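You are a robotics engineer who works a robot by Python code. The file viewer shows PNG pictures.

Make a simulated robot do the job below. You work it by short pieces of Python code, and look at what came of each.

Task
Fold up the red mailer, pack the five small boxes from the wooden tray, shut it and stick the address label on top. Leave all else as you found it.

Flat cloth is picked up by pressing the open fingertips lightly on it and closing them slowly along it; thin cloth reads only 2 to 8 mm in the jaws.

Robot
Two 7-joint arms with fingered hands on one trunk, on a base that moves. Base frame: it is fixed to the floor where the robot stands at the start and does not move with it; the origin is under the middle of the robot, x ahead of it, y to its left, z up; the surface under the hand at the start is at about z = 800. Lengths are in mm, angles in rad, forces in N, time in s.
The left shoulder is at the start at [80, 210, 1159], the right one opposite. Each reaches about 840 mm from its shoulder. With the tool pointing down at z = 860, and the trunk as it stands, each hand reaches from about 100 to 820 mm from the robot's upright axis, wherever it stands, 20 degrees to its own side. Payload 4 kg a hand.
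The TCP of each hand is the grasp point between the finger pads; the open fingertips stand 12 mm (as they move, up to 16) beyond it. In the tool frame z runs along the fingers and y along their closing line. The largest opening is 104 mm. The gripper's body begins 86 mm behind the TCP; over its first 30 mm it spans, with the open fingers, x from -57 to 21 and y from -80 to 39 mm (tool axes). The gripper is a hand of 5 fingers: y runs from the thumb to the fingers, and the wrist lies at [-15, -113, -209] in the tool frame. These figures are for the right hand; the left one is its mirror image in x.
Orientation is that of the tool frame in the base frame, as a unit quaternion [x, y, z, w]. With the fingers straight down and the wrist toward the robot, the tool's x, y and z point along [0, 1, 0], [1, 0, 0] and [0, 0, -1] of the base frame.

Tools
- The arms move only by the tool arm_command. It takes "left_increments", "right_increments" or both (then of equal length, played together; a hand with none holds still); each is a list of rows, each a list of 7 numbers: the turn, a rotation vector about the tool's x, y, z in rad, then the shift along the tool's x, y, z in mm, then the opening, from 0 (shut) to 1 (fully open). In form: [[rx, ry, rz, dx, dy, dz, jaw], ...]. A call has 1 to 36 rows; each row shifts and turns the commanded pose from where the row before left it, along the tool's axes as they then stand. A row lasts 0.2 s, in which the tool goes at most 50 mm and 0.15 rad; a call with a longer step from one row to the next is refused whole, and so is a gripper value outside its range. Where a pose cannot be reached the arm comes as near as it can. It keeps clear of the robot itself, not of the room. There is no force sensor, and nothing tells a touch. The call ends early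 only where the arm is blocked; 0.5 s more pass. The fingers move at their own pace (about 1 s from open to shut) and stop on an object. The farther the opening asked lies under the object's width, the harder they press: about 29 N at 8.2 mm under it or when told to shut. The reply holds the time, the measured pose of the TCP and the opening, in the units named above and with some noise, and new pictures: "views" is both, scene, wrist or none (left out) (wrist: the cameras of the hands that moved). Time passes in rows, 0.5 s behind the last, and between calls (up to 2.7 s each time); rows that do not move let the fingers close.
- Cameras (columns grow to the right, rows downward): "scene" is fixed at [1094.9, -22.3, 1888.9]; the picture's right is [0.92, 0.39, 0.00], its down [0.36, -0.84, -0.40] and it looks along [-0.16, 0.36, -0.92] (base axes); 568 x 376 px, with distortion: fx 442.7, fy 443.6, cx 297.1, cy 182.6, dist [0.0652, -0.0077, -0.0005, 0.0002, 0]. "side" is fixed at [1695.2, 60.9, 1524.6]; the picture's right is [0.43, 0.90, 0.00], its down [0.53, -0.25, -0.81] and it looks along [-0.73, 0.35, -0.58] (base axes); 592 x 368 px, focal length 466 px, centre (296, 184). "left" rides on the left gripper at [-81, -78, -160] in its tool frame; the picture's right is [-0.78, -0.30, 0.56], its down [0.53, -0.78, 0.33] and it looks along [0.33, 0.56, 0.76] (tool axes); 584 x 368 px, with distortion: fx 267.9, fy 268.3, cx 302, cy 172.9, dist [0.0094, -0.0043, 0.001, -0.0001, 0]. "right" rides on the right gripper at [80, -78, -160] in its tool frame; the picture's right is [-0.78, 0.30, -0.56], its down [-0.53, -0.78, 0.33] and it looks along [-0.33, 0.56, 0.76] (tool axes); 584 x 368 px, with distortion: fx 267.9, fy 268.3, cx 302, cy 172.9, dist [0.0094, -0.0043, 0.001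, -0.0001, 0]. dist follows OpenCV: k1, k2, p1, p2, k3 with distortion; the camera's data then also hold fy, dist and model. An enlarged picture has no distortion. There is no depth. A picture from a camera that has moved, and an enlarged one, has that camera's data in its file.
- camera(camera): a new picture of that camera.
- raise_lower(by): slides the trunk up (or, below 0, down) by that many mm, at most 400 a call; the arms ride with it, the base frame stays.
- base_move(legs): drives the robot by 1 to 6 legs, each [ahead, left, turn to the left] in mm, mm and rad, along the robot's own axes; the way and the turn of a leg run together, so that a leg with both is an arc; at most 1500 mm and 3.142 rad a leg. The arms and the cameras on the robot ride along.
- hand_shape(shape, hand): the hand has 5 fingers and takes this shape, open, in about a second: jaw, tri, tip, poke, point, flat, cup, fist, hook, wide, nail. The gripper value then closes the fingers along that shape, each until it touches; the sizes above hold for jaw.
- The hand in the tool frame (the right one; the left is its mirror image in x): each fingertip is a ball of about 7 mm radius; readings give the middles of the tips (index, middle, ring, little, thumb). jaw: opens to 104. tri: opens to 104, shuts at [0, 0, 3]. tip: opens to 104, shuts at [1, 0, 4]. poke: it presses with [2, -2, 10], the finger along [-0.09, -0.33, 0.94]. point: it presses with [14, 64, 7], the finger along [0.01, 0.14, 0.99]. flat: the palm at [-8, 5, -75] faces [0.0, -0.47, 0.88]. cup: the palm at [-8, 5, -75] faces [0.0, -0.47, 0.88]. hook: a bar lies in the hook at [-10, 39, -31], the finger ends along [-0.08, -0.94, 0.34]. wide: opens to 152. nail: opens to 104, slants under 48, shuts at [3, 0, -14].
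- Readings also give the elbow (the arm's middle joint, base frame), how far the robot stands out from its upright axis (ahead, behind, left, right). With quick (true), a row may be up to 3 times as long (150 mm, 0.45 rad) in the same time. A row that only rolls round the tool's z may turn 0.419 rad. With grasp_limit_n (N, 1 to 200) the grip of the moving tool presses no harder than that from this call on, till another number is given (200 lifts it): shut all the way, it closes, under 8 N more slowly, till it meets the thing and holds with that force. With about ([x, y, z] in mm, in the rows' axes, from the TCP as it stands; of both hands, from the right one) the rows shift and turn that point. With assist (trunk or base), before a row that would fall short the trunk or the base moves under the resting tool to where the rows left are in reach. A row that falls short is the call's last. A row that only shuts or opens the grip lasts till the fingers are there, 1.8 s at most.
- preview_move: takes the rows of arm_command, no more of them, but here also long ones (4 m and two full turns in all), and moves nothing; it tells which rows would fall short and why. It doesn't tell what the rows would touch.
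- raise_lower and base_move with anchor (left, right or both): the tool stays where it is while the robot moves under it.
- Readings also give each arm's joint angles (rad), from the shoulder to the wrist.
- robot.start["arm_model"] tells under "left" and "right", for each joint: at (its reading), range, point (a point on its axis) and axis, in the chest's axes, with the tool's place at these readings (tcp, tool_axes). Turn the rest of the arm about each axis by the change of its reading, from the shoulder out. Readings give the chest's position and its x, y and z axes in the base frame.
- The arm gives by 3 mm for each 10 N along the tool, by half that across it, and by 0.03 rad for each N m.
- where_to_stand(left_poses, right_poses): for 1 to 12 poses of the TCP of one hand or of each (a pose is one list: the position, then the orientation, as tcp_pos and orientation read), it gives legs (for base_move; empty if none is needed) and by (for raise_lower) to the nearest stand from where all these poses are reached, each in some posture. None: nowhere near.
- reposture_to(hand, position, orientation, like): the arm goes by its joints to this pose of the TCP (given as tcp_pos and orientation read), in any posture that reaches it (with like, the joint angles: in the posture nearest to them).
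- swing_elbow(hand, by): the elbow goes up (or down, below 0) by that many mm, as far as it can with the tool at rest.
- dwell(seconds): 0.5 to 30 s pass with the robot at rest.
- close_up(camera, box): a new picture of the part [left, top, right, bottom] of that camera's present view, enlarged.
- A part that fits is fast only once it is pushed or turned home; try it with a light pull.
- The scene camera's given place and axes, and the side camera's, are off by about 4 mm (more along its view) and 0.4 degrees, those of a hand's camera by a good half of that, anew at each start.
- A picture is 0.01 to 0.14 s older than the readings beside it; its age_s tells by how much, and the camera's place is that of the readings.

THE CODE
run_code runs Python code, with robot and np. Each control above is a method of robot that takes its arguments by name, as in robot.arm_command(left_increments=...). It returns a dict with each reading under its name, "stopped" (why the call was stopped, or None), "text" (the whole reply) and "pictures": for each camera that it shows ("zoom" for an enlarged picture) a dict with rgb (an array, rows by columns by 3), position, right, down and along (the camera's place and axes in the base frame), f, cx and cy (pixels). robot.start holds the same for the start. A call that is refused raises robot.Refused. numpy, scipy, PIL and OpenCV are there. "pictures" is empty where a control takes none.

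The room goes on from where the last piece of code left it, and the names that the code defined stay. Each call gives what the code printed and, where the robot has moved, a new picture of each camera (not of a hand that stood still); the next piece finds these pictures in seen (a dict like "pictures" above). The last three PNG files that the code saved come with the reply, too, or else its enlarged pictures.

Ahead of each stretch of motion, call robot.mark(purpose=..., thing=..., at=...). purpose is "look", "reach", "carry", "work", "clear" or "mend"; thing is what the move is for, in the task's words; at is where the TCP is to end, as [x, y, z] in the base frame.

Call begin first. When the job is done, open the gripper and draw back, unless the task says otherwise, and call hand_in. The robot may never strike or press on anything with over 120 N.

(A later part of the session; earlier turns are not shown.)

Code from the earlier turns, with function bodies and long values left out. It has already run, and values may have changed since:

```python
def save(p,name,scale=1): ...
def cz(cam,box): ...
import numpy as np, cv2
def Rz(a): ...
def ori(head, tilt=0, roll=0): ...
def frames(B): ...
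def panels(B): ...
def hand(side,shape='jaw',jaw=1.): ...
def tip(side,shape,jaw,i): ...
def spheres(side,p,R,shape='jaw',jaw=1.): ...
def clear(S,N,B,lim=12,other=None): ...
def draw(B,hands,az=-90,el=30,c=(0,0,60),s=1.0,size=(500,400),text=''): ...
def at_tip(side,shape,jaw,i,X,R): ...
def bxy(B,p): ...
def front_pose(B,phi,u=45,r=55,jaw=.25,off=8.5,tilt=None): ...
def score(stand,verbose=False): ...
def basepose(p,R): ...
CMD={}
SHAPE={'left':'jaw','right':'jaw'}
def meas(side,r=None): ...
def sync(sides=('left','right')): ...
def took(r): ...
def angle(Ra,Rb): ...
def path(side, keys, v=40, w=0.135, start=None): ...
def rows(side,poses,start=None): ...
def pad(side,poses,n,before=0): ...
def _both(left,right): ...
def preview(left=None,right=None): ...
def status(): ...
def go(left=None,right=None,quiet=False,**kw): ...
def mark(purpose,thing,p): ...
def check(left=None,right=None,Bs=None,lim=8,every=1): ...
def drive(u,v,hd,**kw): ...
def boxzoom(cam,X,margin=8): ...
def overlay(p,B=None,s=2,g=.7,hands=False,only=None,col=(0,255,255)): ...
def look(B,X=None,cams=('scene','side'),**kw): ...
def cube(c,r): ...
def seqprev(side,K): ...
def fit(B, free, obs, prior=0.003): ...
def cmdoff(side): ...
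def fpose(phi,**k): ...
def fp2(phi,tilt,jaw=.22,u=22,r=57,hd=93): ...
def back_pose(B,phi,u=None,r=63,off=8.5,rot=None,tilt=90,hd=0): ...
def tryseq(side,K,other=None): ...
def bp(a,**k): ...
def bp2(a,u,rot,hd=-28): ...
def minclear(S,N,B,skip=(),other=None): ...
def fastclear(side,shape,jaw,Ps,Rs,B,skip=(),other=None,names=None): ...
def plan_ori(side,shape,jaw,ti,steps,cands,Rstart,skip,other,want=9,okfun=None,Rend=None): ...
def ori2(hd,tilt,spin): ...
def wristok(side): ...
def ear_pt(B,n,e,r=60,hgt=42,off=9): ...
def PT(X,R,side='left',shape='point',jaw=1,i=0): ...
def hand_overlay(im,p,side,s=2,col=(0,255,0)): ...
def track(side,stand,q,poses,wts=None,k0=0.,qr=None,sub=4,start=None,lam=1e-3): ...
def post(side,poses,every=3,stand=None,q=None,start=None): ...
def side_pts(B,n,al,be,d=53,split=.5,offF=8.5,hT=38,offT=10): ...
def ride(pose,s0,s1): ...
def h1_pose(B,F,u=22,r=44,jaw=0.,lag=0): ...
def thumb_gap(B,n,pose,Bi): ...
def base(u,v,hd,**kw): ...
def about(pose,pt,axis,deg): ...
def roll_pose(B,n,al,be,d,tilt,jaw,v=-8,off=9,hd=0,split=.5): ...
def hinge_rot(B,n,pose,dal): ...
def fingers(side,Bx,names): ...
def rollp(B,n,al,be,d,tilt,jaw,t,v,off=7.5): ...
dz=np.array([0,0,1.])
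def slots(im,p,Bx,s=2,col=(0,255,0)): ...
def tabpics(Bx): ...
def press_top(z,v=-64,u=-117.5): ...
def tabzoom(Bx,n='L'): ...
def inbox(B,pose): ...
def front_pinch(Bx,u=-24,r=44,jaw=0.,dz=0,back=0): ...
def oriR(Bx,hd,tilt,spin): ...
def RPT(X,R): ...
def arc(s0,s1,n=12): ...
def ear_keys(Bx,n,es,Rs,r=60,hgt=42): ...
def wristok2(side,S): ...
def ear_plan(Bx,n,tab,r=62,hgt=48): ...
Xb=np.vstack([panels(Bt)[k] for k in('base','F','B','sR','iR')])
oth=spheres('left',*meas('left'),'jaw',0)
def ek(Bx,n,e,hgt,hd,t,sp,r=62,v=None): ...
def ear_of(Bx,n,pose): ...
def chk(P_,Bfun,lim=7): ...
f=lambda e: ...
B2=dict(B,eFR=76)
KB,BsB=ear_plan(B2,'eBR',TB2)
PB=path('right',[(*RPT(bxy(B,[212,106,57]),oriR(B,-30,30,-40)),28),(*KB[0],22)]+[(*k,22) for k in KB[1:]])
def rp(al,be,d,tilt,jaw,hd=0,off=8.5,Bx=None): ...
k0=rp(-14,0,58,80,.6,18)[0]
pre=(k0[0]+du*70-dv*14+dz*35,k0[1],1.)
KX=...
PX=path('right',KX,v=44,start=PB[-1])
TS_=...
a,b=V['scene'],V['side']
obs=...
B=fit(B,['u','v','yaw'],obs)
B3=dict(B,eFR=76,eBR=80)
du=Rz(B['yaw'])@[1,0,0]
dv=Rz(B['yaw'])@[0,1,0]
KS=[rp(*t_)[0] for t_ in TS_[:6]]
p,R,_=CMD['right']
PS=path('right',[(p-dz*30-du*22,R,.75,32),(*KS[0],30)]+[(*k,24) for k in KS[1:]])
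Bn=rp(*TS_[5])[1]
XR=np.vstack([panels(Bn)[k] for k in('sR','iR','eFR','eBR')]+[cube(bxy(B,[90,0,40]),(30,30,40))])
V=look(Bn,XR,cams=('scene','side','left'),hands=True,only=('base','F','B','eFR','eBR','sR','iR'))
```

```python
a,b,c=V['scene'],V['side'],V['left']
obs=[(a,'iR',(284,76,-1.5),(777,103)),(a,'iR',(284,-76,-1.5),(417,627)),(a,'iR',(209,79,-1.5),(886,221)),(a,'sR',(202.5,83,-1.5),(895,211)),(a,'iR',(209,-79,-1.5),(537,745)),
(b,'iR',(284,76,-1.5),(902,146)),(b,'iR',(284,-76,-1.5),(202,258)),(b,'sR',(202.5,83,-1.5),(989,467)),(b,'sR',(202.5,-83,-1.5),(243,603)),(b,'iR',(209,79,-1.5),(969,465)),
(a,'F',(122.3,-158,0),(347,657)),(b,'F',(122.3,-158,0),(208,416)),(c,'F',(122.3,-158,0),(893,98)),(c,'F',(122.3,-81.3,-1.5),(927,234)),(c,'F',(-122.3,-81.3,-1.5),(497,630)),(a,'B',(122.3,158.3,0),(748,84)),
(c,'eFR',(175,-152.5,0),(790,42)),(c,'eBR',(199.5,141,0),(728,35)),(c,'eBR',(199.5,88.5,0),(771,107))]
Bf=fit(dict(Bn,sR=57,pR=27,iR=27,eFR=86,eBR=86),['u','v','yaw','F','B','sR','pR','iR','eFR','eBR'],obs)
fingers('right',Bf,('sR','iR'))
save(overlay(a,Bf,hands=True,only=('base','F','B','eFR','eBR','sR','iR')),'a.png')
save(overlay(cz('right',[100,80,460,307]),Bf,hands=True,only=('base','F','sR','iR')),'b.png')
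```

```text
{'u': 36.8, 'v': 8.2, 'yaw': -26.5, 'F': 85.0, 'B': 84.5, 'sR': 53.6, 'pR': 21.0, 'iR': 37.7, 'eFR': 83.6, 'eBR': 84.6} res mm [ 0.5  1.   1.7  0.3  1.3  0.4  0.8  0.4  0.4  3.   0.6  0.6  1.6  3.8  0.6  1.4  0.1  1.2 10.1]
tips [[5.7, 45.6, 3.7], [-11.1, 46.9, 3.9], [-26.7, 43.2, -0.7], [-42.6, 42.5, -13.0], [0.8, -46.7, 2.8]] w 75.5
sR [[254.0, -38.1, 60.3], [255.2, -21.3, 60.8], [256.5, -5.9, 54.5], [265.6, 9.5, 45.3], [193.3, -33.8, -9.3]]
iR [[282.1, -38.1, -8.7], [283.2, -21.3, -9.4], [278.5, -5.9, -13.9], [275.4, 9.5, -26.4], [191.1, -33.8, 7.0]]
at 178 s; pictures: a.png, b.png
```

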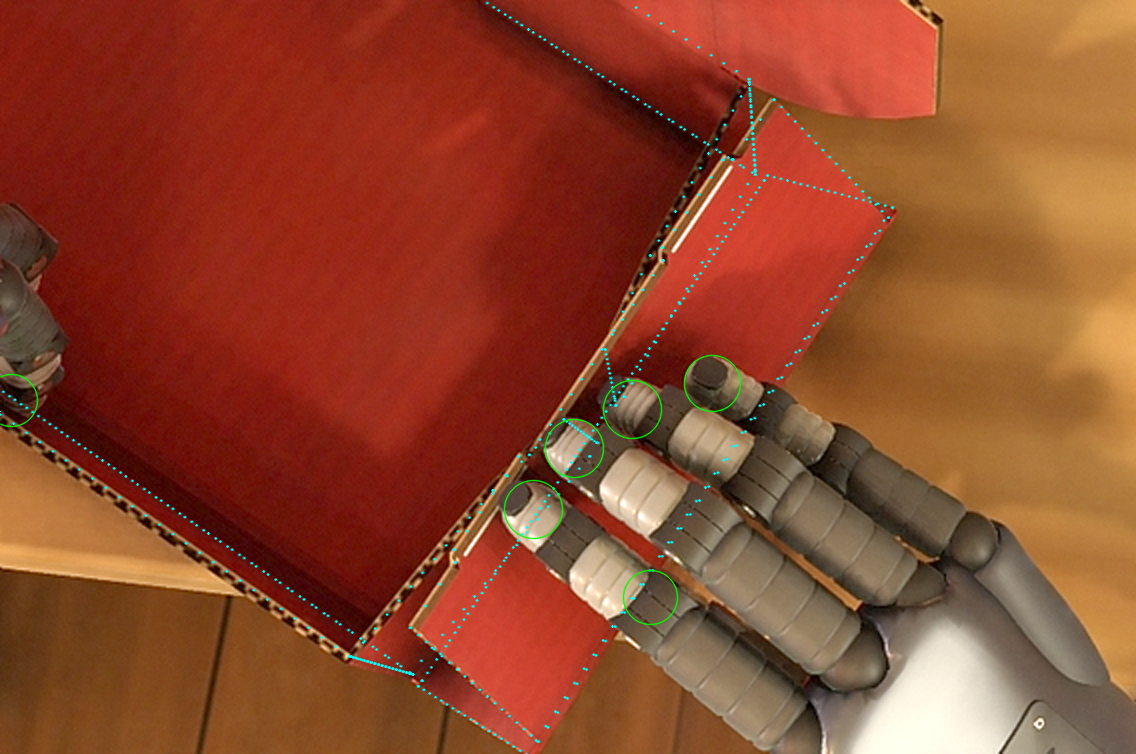

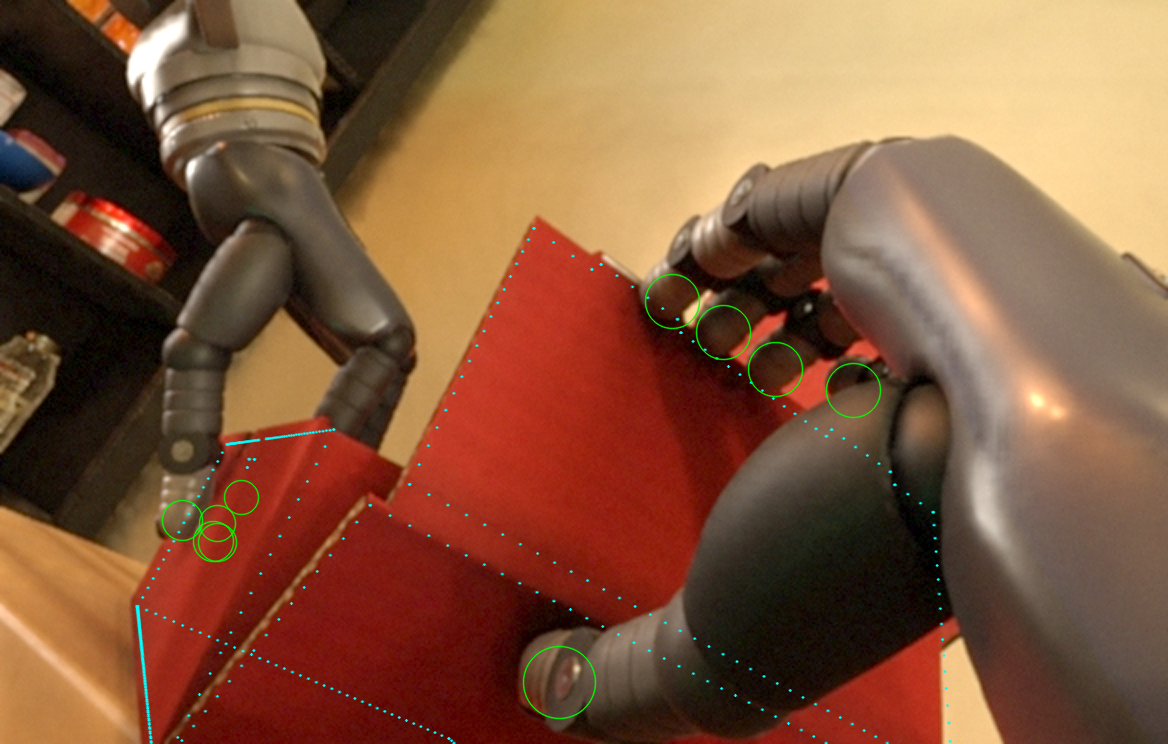

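```python
B.update({k:Bf[k] for k in('u','v','yaw','F','B')}); B3=dict(B,eFR=86,eBR=86); du=Rz(B['yaw'])@[1,0,0]; dv=Rz(B['yaw'])@[0,1,0]
from scipy.optimize import brentq
VR=-33
tF=np.array([0,46.2,3.8]); tT=np.array([0.8,-46.7,2.8])
def two(al,be,d,gap=0,tilt=None,tF=tF,tT=tT,jaw=.7,off=8.3):
    Fg,_,Bi=side_pts(B3,'R',al,be,d,offF=off,split=.42); Fg=Fg+dv*VR; Rr,t=frames(Bi)['sR']
    def pose(tl): R=ori(B['yaw']+180,tl); return Fg-R@tF,R
    def g(tl): p,R=pose(tl); L=(p+R@tT-t)@Rr; return -L[2]-8.5
    if tilt is None: tilt=brentq(lambda x:g(x)-gap,0,120)
    p,R=pose(tilt); L=(p+R@tT-t)@Rr
    print((al,be,d),p.round(),'tilt',round(tilt,1),'thumb h',round(L[0]-125.3),'gap',round(g(tilt),1),clear(*spheres('right',p,R,'jaw',jaw),Bi,6,other=oth))
    return (p,R,jaw),Bi
for x in[(53.6,58.7,73.5),(60,55,67),(68,52,60),(76,52,55),(80,58,52),(82,68,50)]: two(*x)
print(CMD['right'][0],meas('right')[0])
```

```text
(53.6, 58.7, 73.5) [170. -95.  97.] tilt 78.4 thumb h 67 gap -0.0 {'sR': (-1.4, 'thumbtip'), 'pR': (2.5, 'thumbtip'), 'iR': (-0.9, 'middletip')}
(60, 55, 67) [162. -91.  94.] tilt 79.4 thumb h 58 gap -0.0 {'sR': (-1.1, 'thumbtip'), 'iR': (-1.1, 'middletip')}
(68, 52, 60) [152. -86.  91.] tilt 77.8 thumb h 50 gap 0.0 {'sR': (-0.9, 'thumbtip'), 'iR': (-1.2, 'middletip')}
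(76, 52, 55) [141. -81.  88.] tilt 72.7 thumb h 45 gap 0.0 {'sR': (-0.8, 'thumbtip'), 'iR': (-1.4, 'middletip')}
(80, 58, 52) [134. -77.  84.] tilt 67.4 thumb h 40 gap -0.0 {'eFR': (5.7, 'thumbtip'), 'sR': (-0.8, 'thumbtip'), 'iR': (-1.6, 'middletip')}
(82, 68, 50) [129. -75.  77.] tilt 62.4 thumb h 34 gap 0.0 {'eFR': (3.5, 'thumbtip'), 'sR': (-0.9, 'thumbtip'), 'iR': (-1.9, 'middletip')}
[170.3 -96.8  95.5] [171.1 -95.4  97. ]
at 178 s; pictures: none, as the robot has not moved
```

```python
K=[two(*x)[0] for x in[(60,55,67),(68,52,60),(76,52,55),(80,58,52)]]
o=np.array([0,-1,-1.]); K=[(k[0]+o,k[1],.7) for k in K]
mark('work','red mailer: fold the far side wall up',K[-1][0])
go(None,path('right',K,v=9,w=.08))
Bn=two(80,58,52)[1]
V=look(Bn,XR,cams=('scene','side','left'),hands=True,only=('base','F','B','eFR','eBR','sR','iR'))
fingers('right',Bn,('sR','iR'))
```

```text
(60, 55, 67) [162. -91.  94.] tilt 79.4 thumb h 58 gap -0.0 {'sR': (-1.1, 'thumbtip'), 'iR': (-1.1, 'middletip')}
(68, 52, 60) [152. -86.  91.] tilt 77.8 thumb h 50 gap 0.0 {'sR': (-0.9, 'thumbtip'), 'iR': (-1.2, 'middletip')}
(76, 52, 55) [141. -81.  88.] tilt 72.7 thumb h 45 gap 0.0 {'sR': (-0.8, 'thumbtip'), 'iR': (-1.4, 'middletip')}
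(80, 58, 52) [134. -77.  84.] tilt 67.4 thumb h 40 gap -0.0 {'eFR': (5.7, 'thumbtip'), 'sR': (-0.8, 'thumbtip'), 'iR': (-1.6, 'middletip')}
left at [ -9.4 -65.9  45.8] off [-0.6  1.   2.8] rot 0.011 w 0.1 q [0.2, 0.52, -0.16, 1.53, 0.56, -1.47, -0.65] elbow [ -94.3 -419.3   87.9]
right at [135.3 -77.5  82. ] off [ 1.1  0.7 -0.6] rot 0.008 w 74.9 q [-0.26, 0.28, 0.38, 1.22, 1.78, -1.21, -1.78] elbow [ 336.3 -471.1   66.6]
clock 179.3 stand [ 153.4 -614.9   91.8    0.5]
(80, 58, 52) [134. -77.  84.] tilt 67.4 thumb h 40 gap -0.0 {'eFR': (5.7, 'thumbtip'), 'sR': (-0.8, 'thumbtip'), 'iR': (-1.6, 'middletip')}
tips [[6.0, 43.2, 4.4], [-10.8, 43.5, 4.0], [-26.8, 43.7, 0.2], [-42.6, 44.7, -13.2], [0.2, -43.1, 3.1]] w 74.9
sR [[239.0, -38.9, 39.6], [239.4, -22.1, 39.5], [241.6, -6.1, 36.5], [249.6, 9.7, 25.7], [166.7, -32.9, -7.5]]
iR [[256.5, -38.9, -6.3], [256.7, -22.1, -6.8], [255.3, -6.1, -10.3], [250.4, 9.7, -22.7], [178.3, -32.9, 30.0]]
at 179 s; pictures: scene, right, side, a.png, b.png, c.png
```

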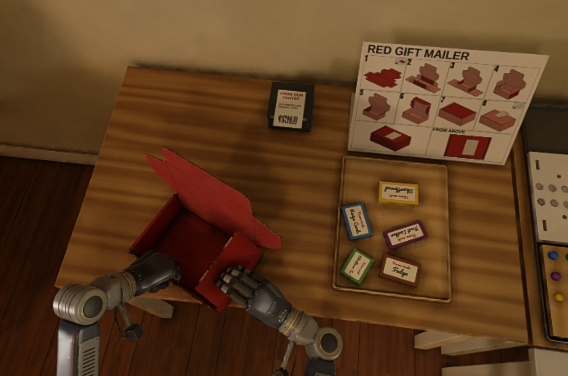

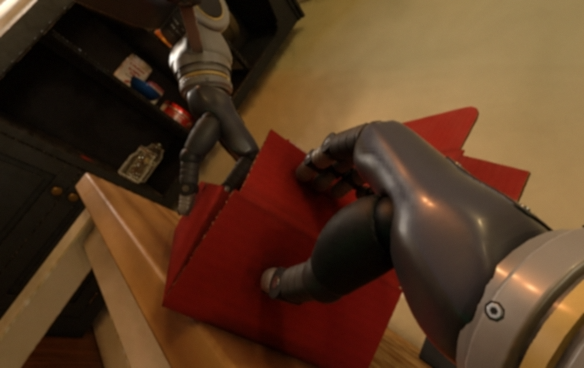

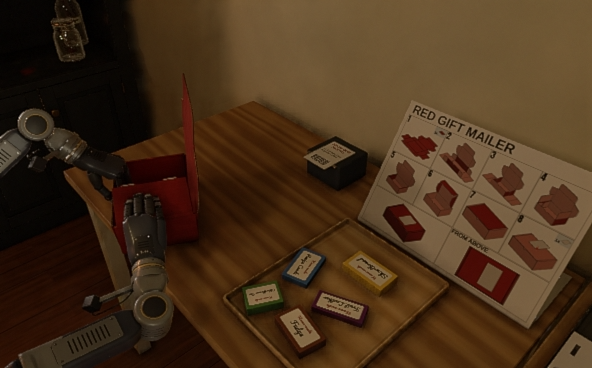

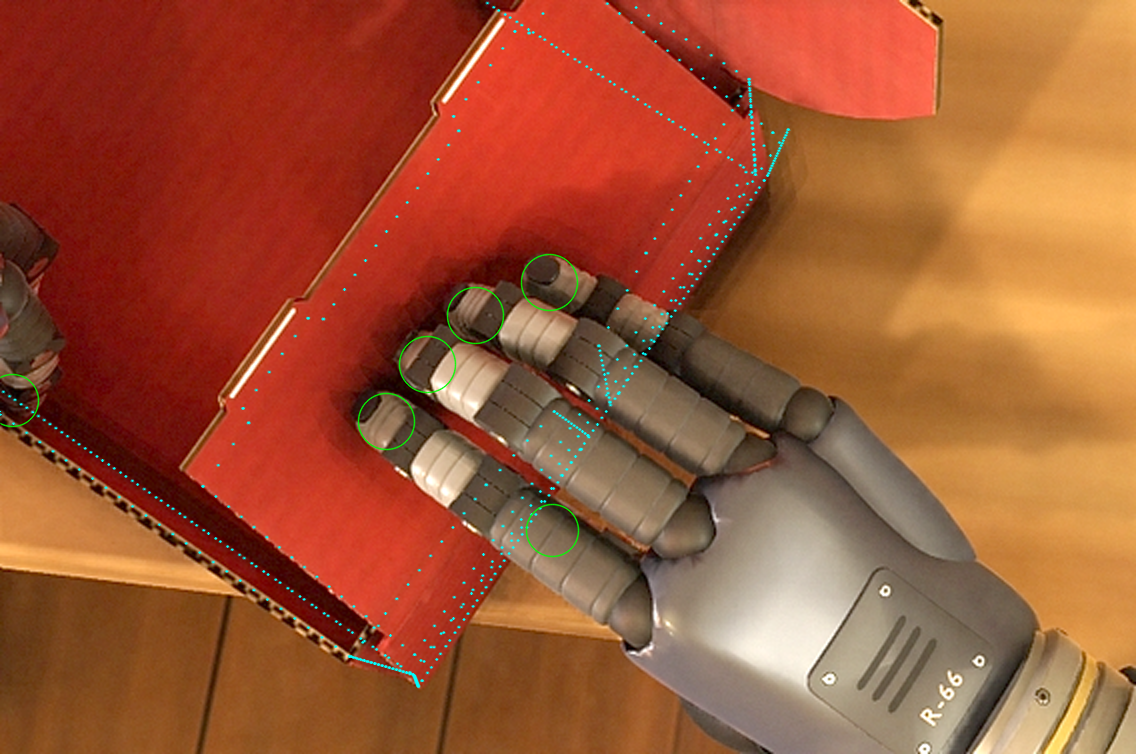

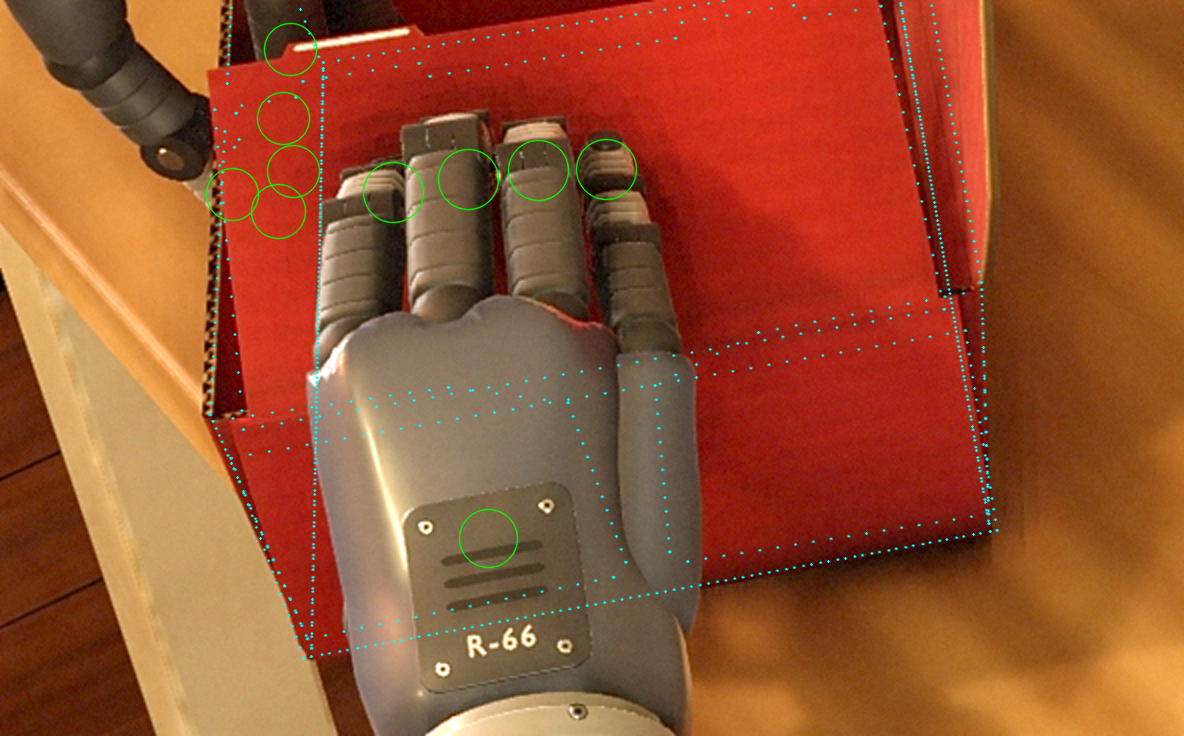

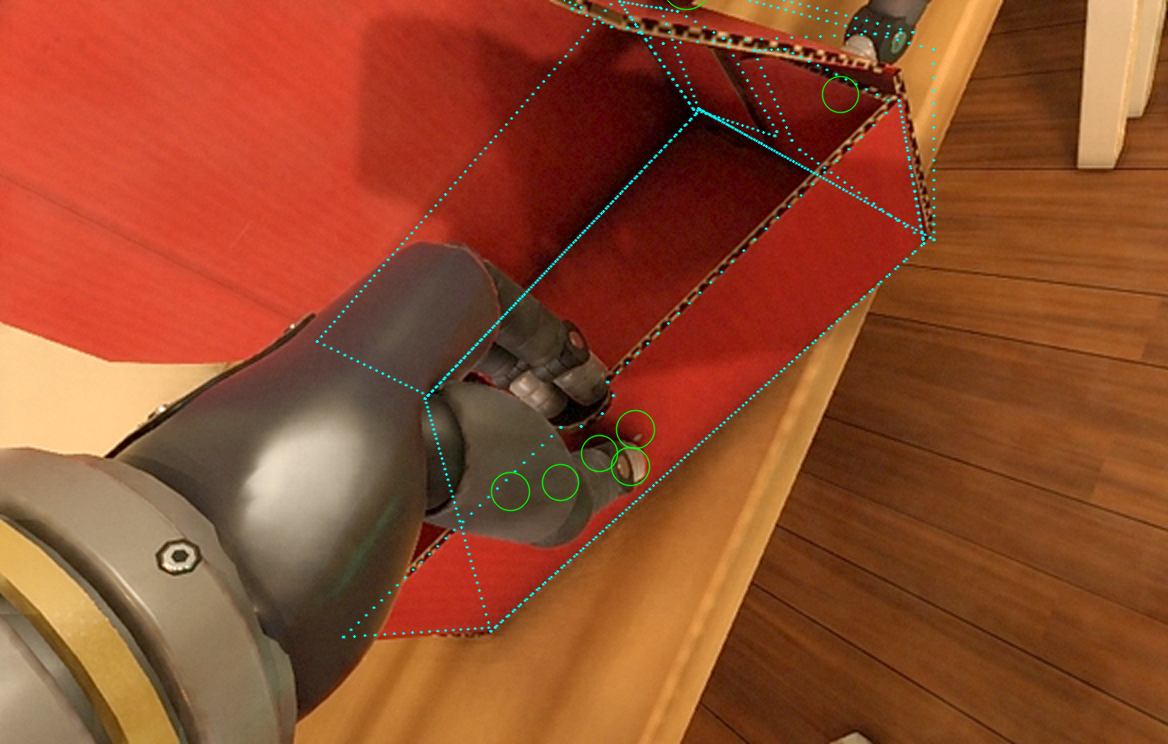

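```python
a,b,c=V['scene'],V['side'],V['left']
obs=[(a,'iR',(284,-76,-1.5),(185,471)),(a,'iR',(284,-28,-1.5),(309,304)),(a,'iR',(284,28,-1.5),(438,115)),(a,'iR',(209,79,-1.5),(744,116)),(a,'iR',(209,-79,-1.5),(377,627)),
(b,'iR',(284,-76,-1.5),(207,71)),(b,'sR',(202.5,83,-1.5),(953,298)),(b,'sR',(202.5,-83,-1.5),(222,420)),(b,'iR',(284,-28,-1.5),(425,35)),(c,'sR',(202.5,-83,0),(899,72)),
(a,'F',(122.3,-158,0),(346,657)),(b,'F',(122.3,-158,0),(208,416)),(c,'F',(122.3,-158,0),(895,98)),(c,'F',(122.3,-81.3,-1.5),(927,234)),(c,'F',(-122.3,-81.3,-1.5),(497,630)),(a,'B',(122.3,158.3,0),(748,86)),(b,'sR',(125.3,83,-1.5),(993,528)),(b,'sR',(125.3,-83,-1.5),(308,659)),
(c,'eFR',(175,-152.5,0),(765,53)),(c,'eBR',(199.5,88.5,0),(762,128))]
Bf=fit(dict(Bn,sR=87,pR=20,iR=28,eFR=90,eBR=90),['u','v','yaw','F','B','sR','pR','iR','eFR','eBR'],obs)
fingers('right',Bf,('sR','iR'))
B.update({k:Bf[k] for k in('u','v','yaw','F','B')}); B3=dict(B,eFR=90,eBR=90); du=Rz(B['yaw'])@[1,0,0]; dv=Rz(B['yaw'])@[0,1,0]
```

```text
{'u': 36.8, 'v': 8.1, 'yaw': -26.4, 'F': 85.0, 'B': 82.9, 'sR': 88.6, 'pR': 11.1, 'iR': 31.2, 'eFR': 91.2, 'eBR': 88.7} res mm [0.3 0.9 1.  1.8 1.4 0.3 1.7 2.4 0.9 1.9 0.8 0.5 1.1 4.1 0.5 4.  1.8 1.3 3.6 3.9]
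tips [[6.0, 43.2, 4.4], [-10.8, 43.5, 4.0], [-26.8, 43.7, 0.2], [-42.6, 44.7, -13.2], [0.2, -43.1, 3.1]] w 74.9
sR [[243.6, -38.9, 22.1], [244.1, -22.1, 21.9], [245.8, -6.1, 18.6], [252.1, 9.7, 6.8], [165.1, -32.9, -13.6]]
iR [[248.7, -38.9, -8.0], [249.0, -22.1, -8.4], [248.0, -6.1, -12.0], [244.7, 9.7, -25.0], [166.6, -32.9, 18.5]]
at 179 s; pictures: none, as the robot has not moved
```

```python
tF=np.array([0,43.4,4.2]); tT=np.array([0.2,-43.1,3.1])
two(88.6,42.3,39.8,tilt=67.2); print(meas('right')[0])
K=[two(al,be,d,tilt=t)[0] for al,be,d,t in[(86,58,40.5,58),(84,78,41.5,46),(84,98,42.5,35)]]
o=np.array([0,-1,-1.]); K=[(k[0]+o,k[1],.7) for k in K]
mark('work','red mailer: roll the far inner wall down',K[-1][0])
go(None,path('right',K,v=9,w=.1))
Bn=two(84,98,42.5,tilt=35)[1]
V=look(Bn,XR,cams=('scene','side','left'),hands=True,only=('base','F','B','eFR','eBR','sR','iR'))
fingers('right',Bn,('sR','iR'))
```

```text
(88.6, 42.3, 39.8) [136. -78.  79.] tilt 67.2 thumb h 34 gap 7.9 {'iR': (-1.3, 'middletip')}
[135.3 -77.5  82. ]
(86, 58, 40.5) [137. -79.  78.] tilt 58 thumb h 37 gap 14.3 {'iR': (-1.4, 'middletip')}
(84, 78, 41.5) [137. -79.  74.] tilt 46 thumb h 40 gap 20.9 {'iR': (-1.7, 'middletip')}
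(84, 98, 42.5) [136. -78.  67.] tilt 35 thumb h 40 gap 25.7 {'iR': (-2.0, 'middletip')}
left at [ -9.4 -66.   45.8] off [-0.7  0.9  2.8] rot 0.011 w 0.1 q [0.2, 0.52, -0.16, 1.53, 0.56, -1.47, -0.65] elbow [ -91.4 -417.    86.4]
right at [136.4 -77.6  66. ] off [ 0.7  1.4 -0. ] rot 0.002 w 75.9 q [-0.21, 0.37, 0.22, 1.49, 1.03, -1.23, -1.14] elbow [ 335.8 -443.6   71.9]
clock 180.9 stand [ 153.4 -614.9   91.8    0.5]
(84, 98, 42.5) [136. -78.  67.] tilt 35 thumb h 40 gap 25.7 {'iR': (-2.0, 'middletip')}
tips [[6.3, 44.0, 3.9], [-10.7, 43.5, 4.2], [-26.8, 43.7, 0.2], [-42.6, 44.7, -13.2], [-0.2, -45.6, 4.0]] w 75.9
sR [[207.6, -38.6, 45.1], [207.1, -21.6, 44.8], [210.6, -5.5, 43.0], [222.8, 10.3, 37.3], [164.0, -32.2, -33.2]]
iR [[249.4, -38.6, -5.9], [249.1, -21.6, -5.3], [246.9, -5.5, -8.6], [239.6, 10.3, -19.9], [177.9, -32.2, 48.1]]
at 181 s; pictures: scene, right, side, a.png, b.png, c.png
```

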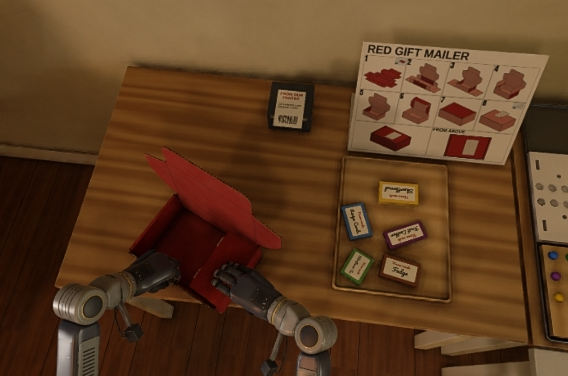

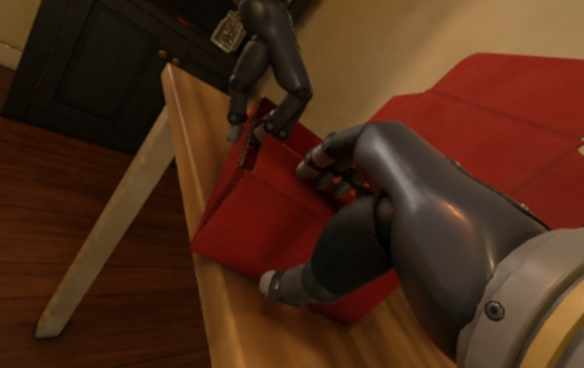

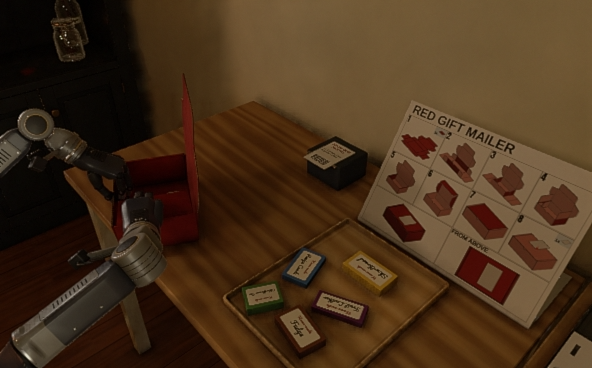

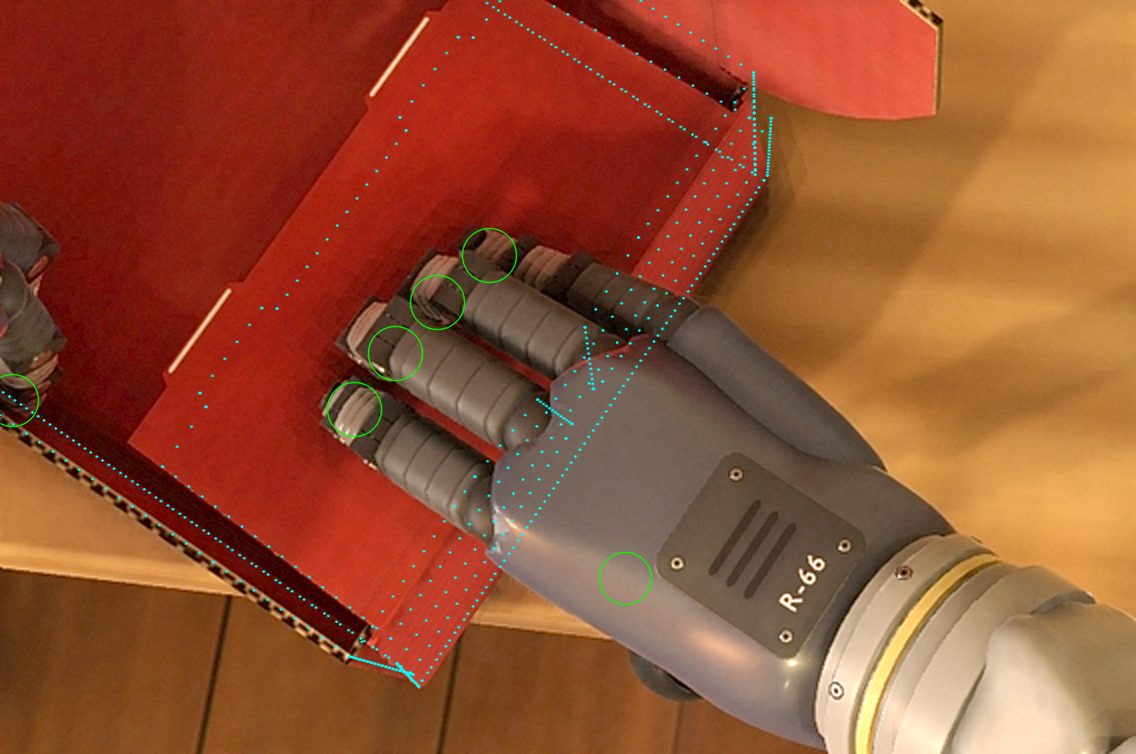

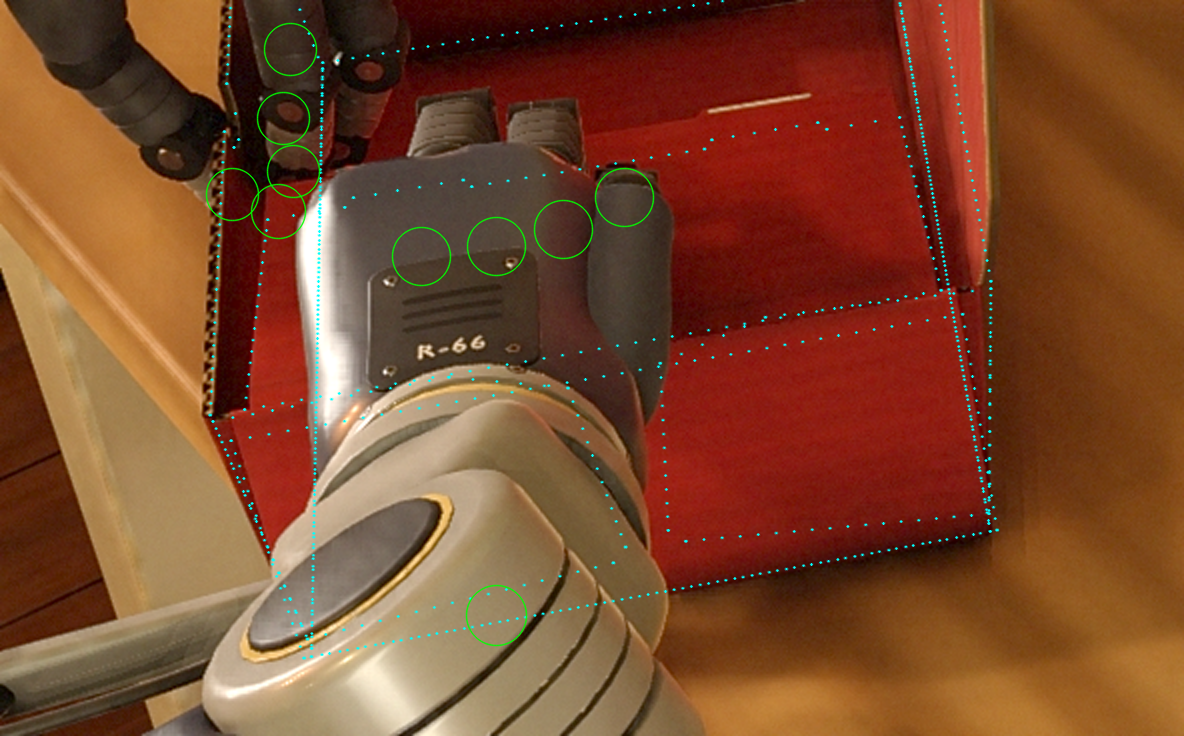

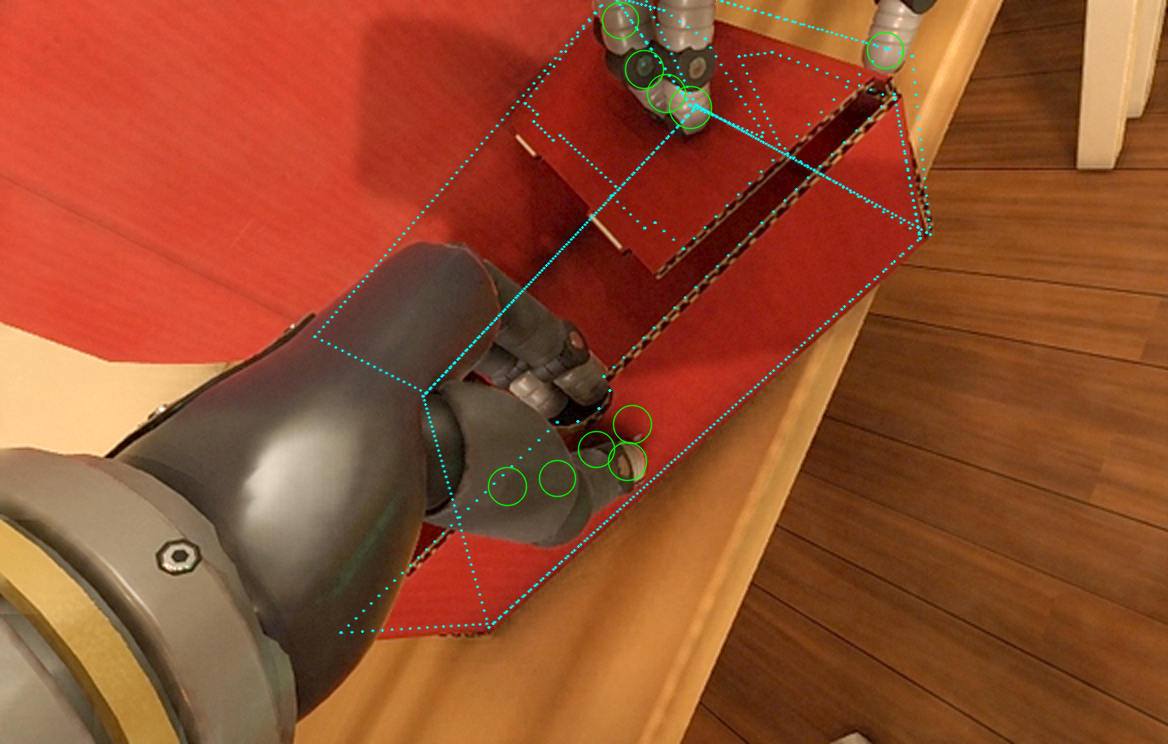

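```python
a,b,c=V['scene'],V['side'],V['left']
obs=[(a,'iR',(284,-76,-1.5),(129,440)),(a,'iR',(284,-28,-1.5),(244,283)),(a,'iR',(284,28,-1.5),(369,109)),(a,'iR',(209,79,-1.5),(736,111)),(a,'iR',(209,-79,-1.5),(369,624)),
(b,'sR',(202.5,83,-1.5),(953,293)),(b,'sR',(202.5,-83,-1.5),(222,415)),(c,'sR',(202.5,-83,0),(891,79)),(c,'iR',(284,-76,-1.5),(656,275)),(c,'iR',(284,-58,-1.5),(634,250)),(c,'iR',(284,58,-1.5),(519,130)),
(a,'F',(122.3,-158,0),(346,657)),(b,'F',(122.3,-158,0),(208,416)),(c,'F',(122.3,-158,0),(895,98)),(c,'F',(122.3,-81.3,-1.5),(924,234)),(c,'F',(-122.3,-81.3,-1.5),(495,630)),(a,'B',(122.3,158.3,0),(748,86)),(b,'sR',(125.3,83,-1.5),(993,528)),(b,'sR',(125.3,-83,-1.5),(308,659))]
Bf=fit(dict(Bn,sR=91,pR=40,iR=52),['u','v','yaw','F','B','sR','pR','iR'],obs)
fingers('right',Bf,('sR','iR'))
save(overlay(boxzoom('scene',cube(bxy(B,[115,-78,70]),(16,10,10)),margin=1),Bf,g=.5,only=('eFR',)),'a.png')
save(overlay(boxzoom('scene',cube(bxy(B,[115,78,70]),(16,10,10)),margin=1),Bf,g=.5,only=('eBR',)),'b.png')
save(overlay(cz('left',[360,10,480,86]),Bf,g=.45,only=('eFR',)),'c.png')
```

```text
{'u': 36.3, 'v': 7.7, 'yaw': -26.4, 'F': 84.9, 'B': 85.4, 'sR': 90.6, 'pR': 125.9, 'iR': -40.5} res mm [1.5 1.4 1.  5.1 2.2 0.8 1.7 1.3 1.2 1.9 1.2 0.4 0.4 0.9 2.5 1.2 1.3 1.4 1.8]
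tips [[6.3, 44.0, 3.9], [-10.7, 43.5, 4.2], [-26.8, 43.7, 0.2], [-42.6, 44.7, -13.2], [-0.2, -45.6, 4.0]] w 75.9
sR [[212.2, -38.0, 35.2], [211.6, -21.0, 35.0], [215.0, -4.9, 32.8], [226.4, 10.9, 25.8], [160.0, -31.7, -37.6]]
iR [[239.9, -38.0, -11.1], [239.6, -21.0, -10.5], [237.7, -4.9, -14.0], [231.7, 10.9, -26.0], [163.1, -31.7, 35.1]]
at 181 s; pictures: a.png, b.png, c.png
```

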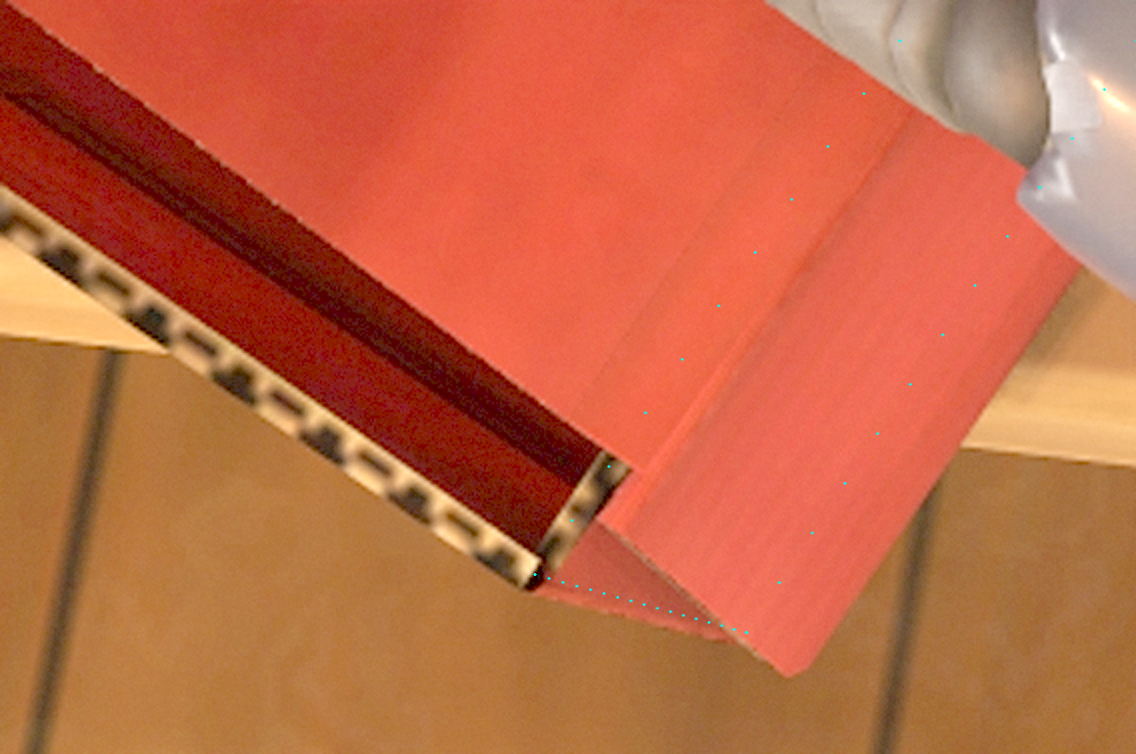

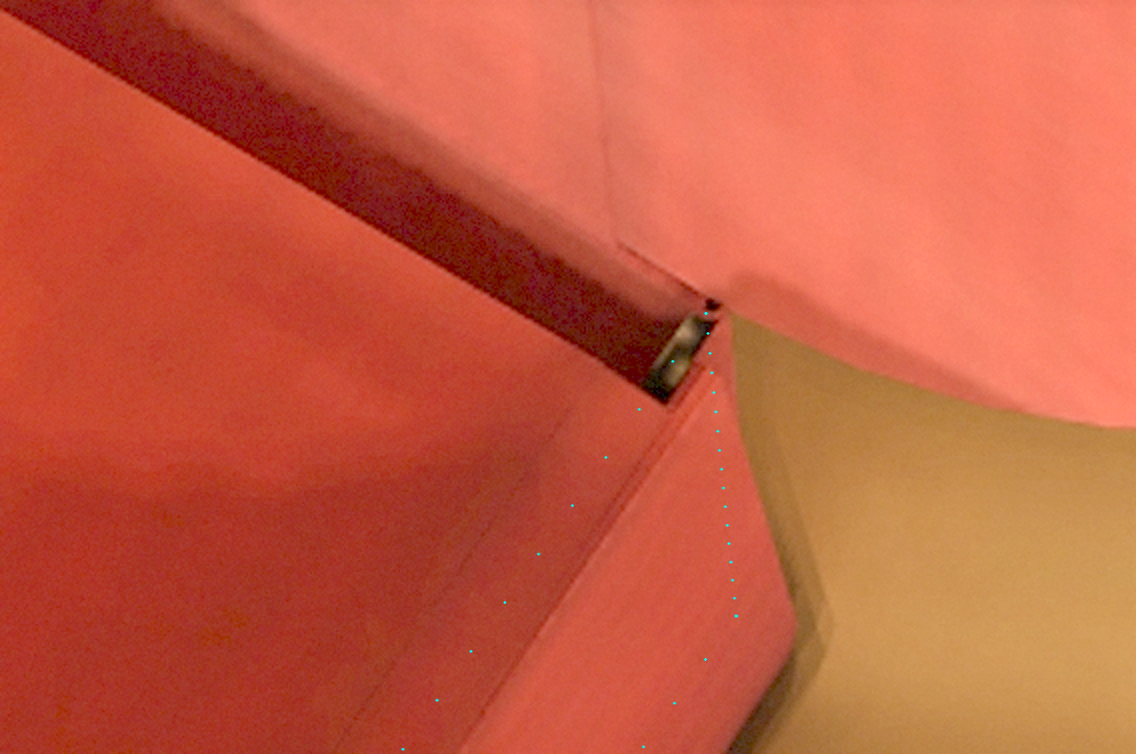

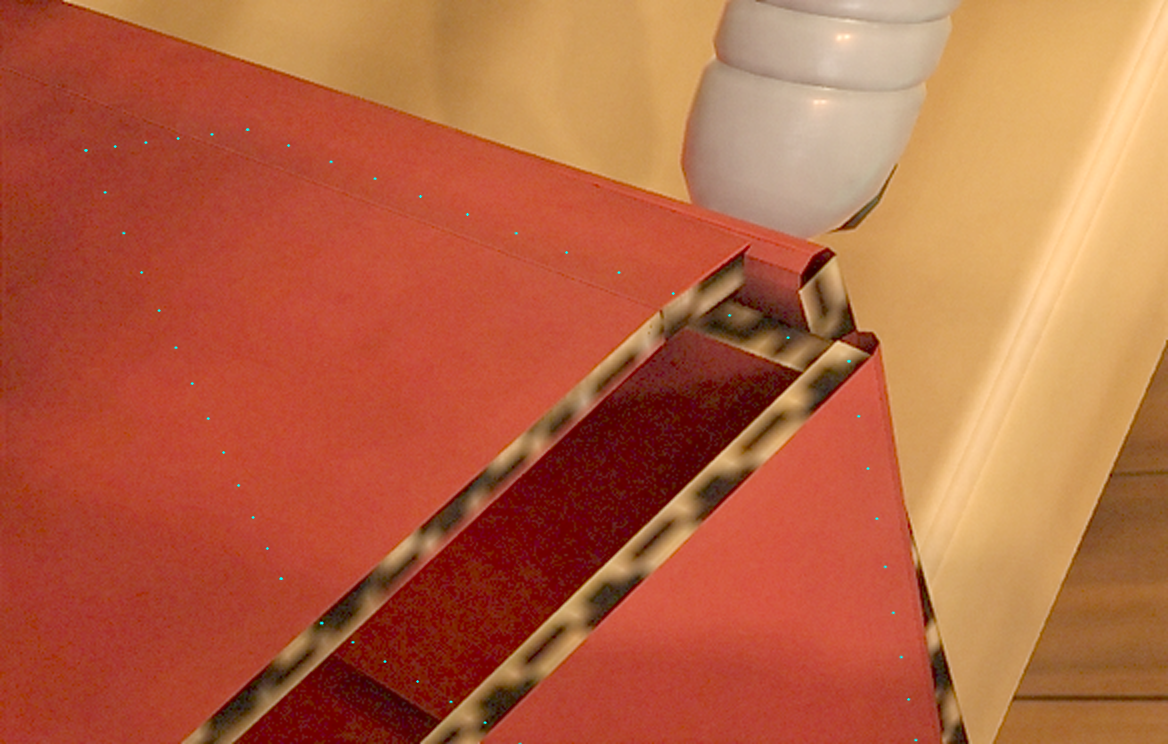

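```python
B.update({k:Bf[k] for k in('u','v','yaw','F','B')}); B3=dict(B,eFR=90,eBR=90); du=Rz(B['yaw'])@[1,0,0]; dv=Rz(B['yaw'])@[0,1,0]
def fp(al,be,d,tilt,jaw,ty=None,off=8.3,p=88):
    Fg,_,Bi=side_pts(B3,'R',al,be,d,offF=off,split=min(1,p/be)); Fg=Fg+dv*VR; R=ori(B['yaw']+180,tilt)
    t=np.array([0,7+52*jaw+(0 if ty is None else ty),4.]); pp=Fg-R@t; Rr,tt=frames(Bi)['sR']; L=(pp+R@np.array([0,-8-52*jaw,3])-tt)@Rr
    print((al,be,d),pp.round(1),'rel',(Rz(-B['yaw'])@(pp-[B['u'],B['v'],0])).round(1),'thumb h',round(L[0]-125.3),'gap',round(-L[2]-8.5,1),clear(*spheres('right',pp,R,'jaw',jaw),Bi,5,other=oth))
    return (pp,R,jaw),Bi
fingers('right',dict(B3,sR=90,pR=88,iR=0),('iR',)); VR=-32
fp(90,88,30.5,35,.7); print(meas('right')[0],CMD['right'][0])
K=[fp(*x)[0] for x in[(88.5,110,31.5,27,.7),(88,135,32.5,18,.7)]]
K=[(k[0]+np.array([0,-.8,-1.5]),k[1],.7) for k in K]
mark('work','red mailer: roll the far inner wall down',K[-1][0])
go(None,path('right',K,v=7,w=.08))
Bn=fp(88,135,32.5,18,.7)[1]
V=look(Bn,XR,cams=('scene','side','left'),hands=True,only=('base','F','B','sR','pR','iR'))
fingers('right',Bn,('sR','iR'))
```

```text
tips [[6.3, 44.0, 3.9], [-10.7, 43.5, 4.2], [-26.8, 43.7, 0.2], [-42.6, 44.7, -13.2], [-0.2, -45.6, 4.0]] w 75.9
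iR [[238.9, -38.0, -8.1], [238.6, -21.0, -7.5], [236.6, -4.9, -11.0], [230.1, 10.9, -22.7], [163.8, -31.7, 40.8]]
(90, 88, 30.5) [135.3 -77.2  66.7] rel [126.5 -32.   66.7] thumb h 37 gap 27.3 {'iR': (-0.2, 'middletip')}
[136.4 -77.6  66. ] [135.7 -78.9  66. ]
(88.5, 110, 31.5) [137.5 -78.3  60.8] rel [128.8 -32.   60.8] thumb h 38 gap 32.2 {'iR': (-0.2, 'middletip')}
(88, 135, 32.5) [142.6 -80.9  53.4] rel [134.6 -32.   53.4] thumb h 37 gap 40.8 {'iR': (-0.2, 'middletip')}
left at [ -9.3 -66.   45.7] off [-0.5  1.   2.7] rot 0.011 w 0.1 q [0.2, 0.52, -0.16, 1.53, 0.56, -1.47, -0.65] elbow [ -91.4 -417.    86.4]
right at [142.4 -81.4  55.3] off [-0.2  0.3  3.4] rot 0.01 w 73.5 q [-0.21, 0.48, 0.13, 1.49, 0.73, -1.39, -0.93] elbow [ 328.7 -416.4   81.5]
clock 182.2 stand [ 153.4 -614.9   91.8    0.5]
(88, 135, 32.5) [142.6 -80.9  53.4] rel [134.6 -32.   53.4] thumb h 37 gap 40.8 {'iR': (-0.2, 'middletip')}
tips [[6.3, 44.0, 3.9], [-11.2, 42.7, 4.8], [-26.8, 43.7, 0.2], [-42.6, 44.7, -13.2], [-0.2, -45.6, 4.0]] w 73.5
sR [[188.2, -39.0, 35.8], [187.0, -21.5, 34.9], [191.7, -5.9, 34.5], [204.9, 9.9, 31.7], [162.6, -32.2, -50.0]]
iR [[240.0, -39.0, -10.4], [240.2, -21.5, -8.9], [236.6, -5.9, -12.1], [225.3, 9.9, -19.4], [197.4, -32.2, 68.4]]
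at 182 s; pictures: scene, right, side, a.png, b.png, c.png
```

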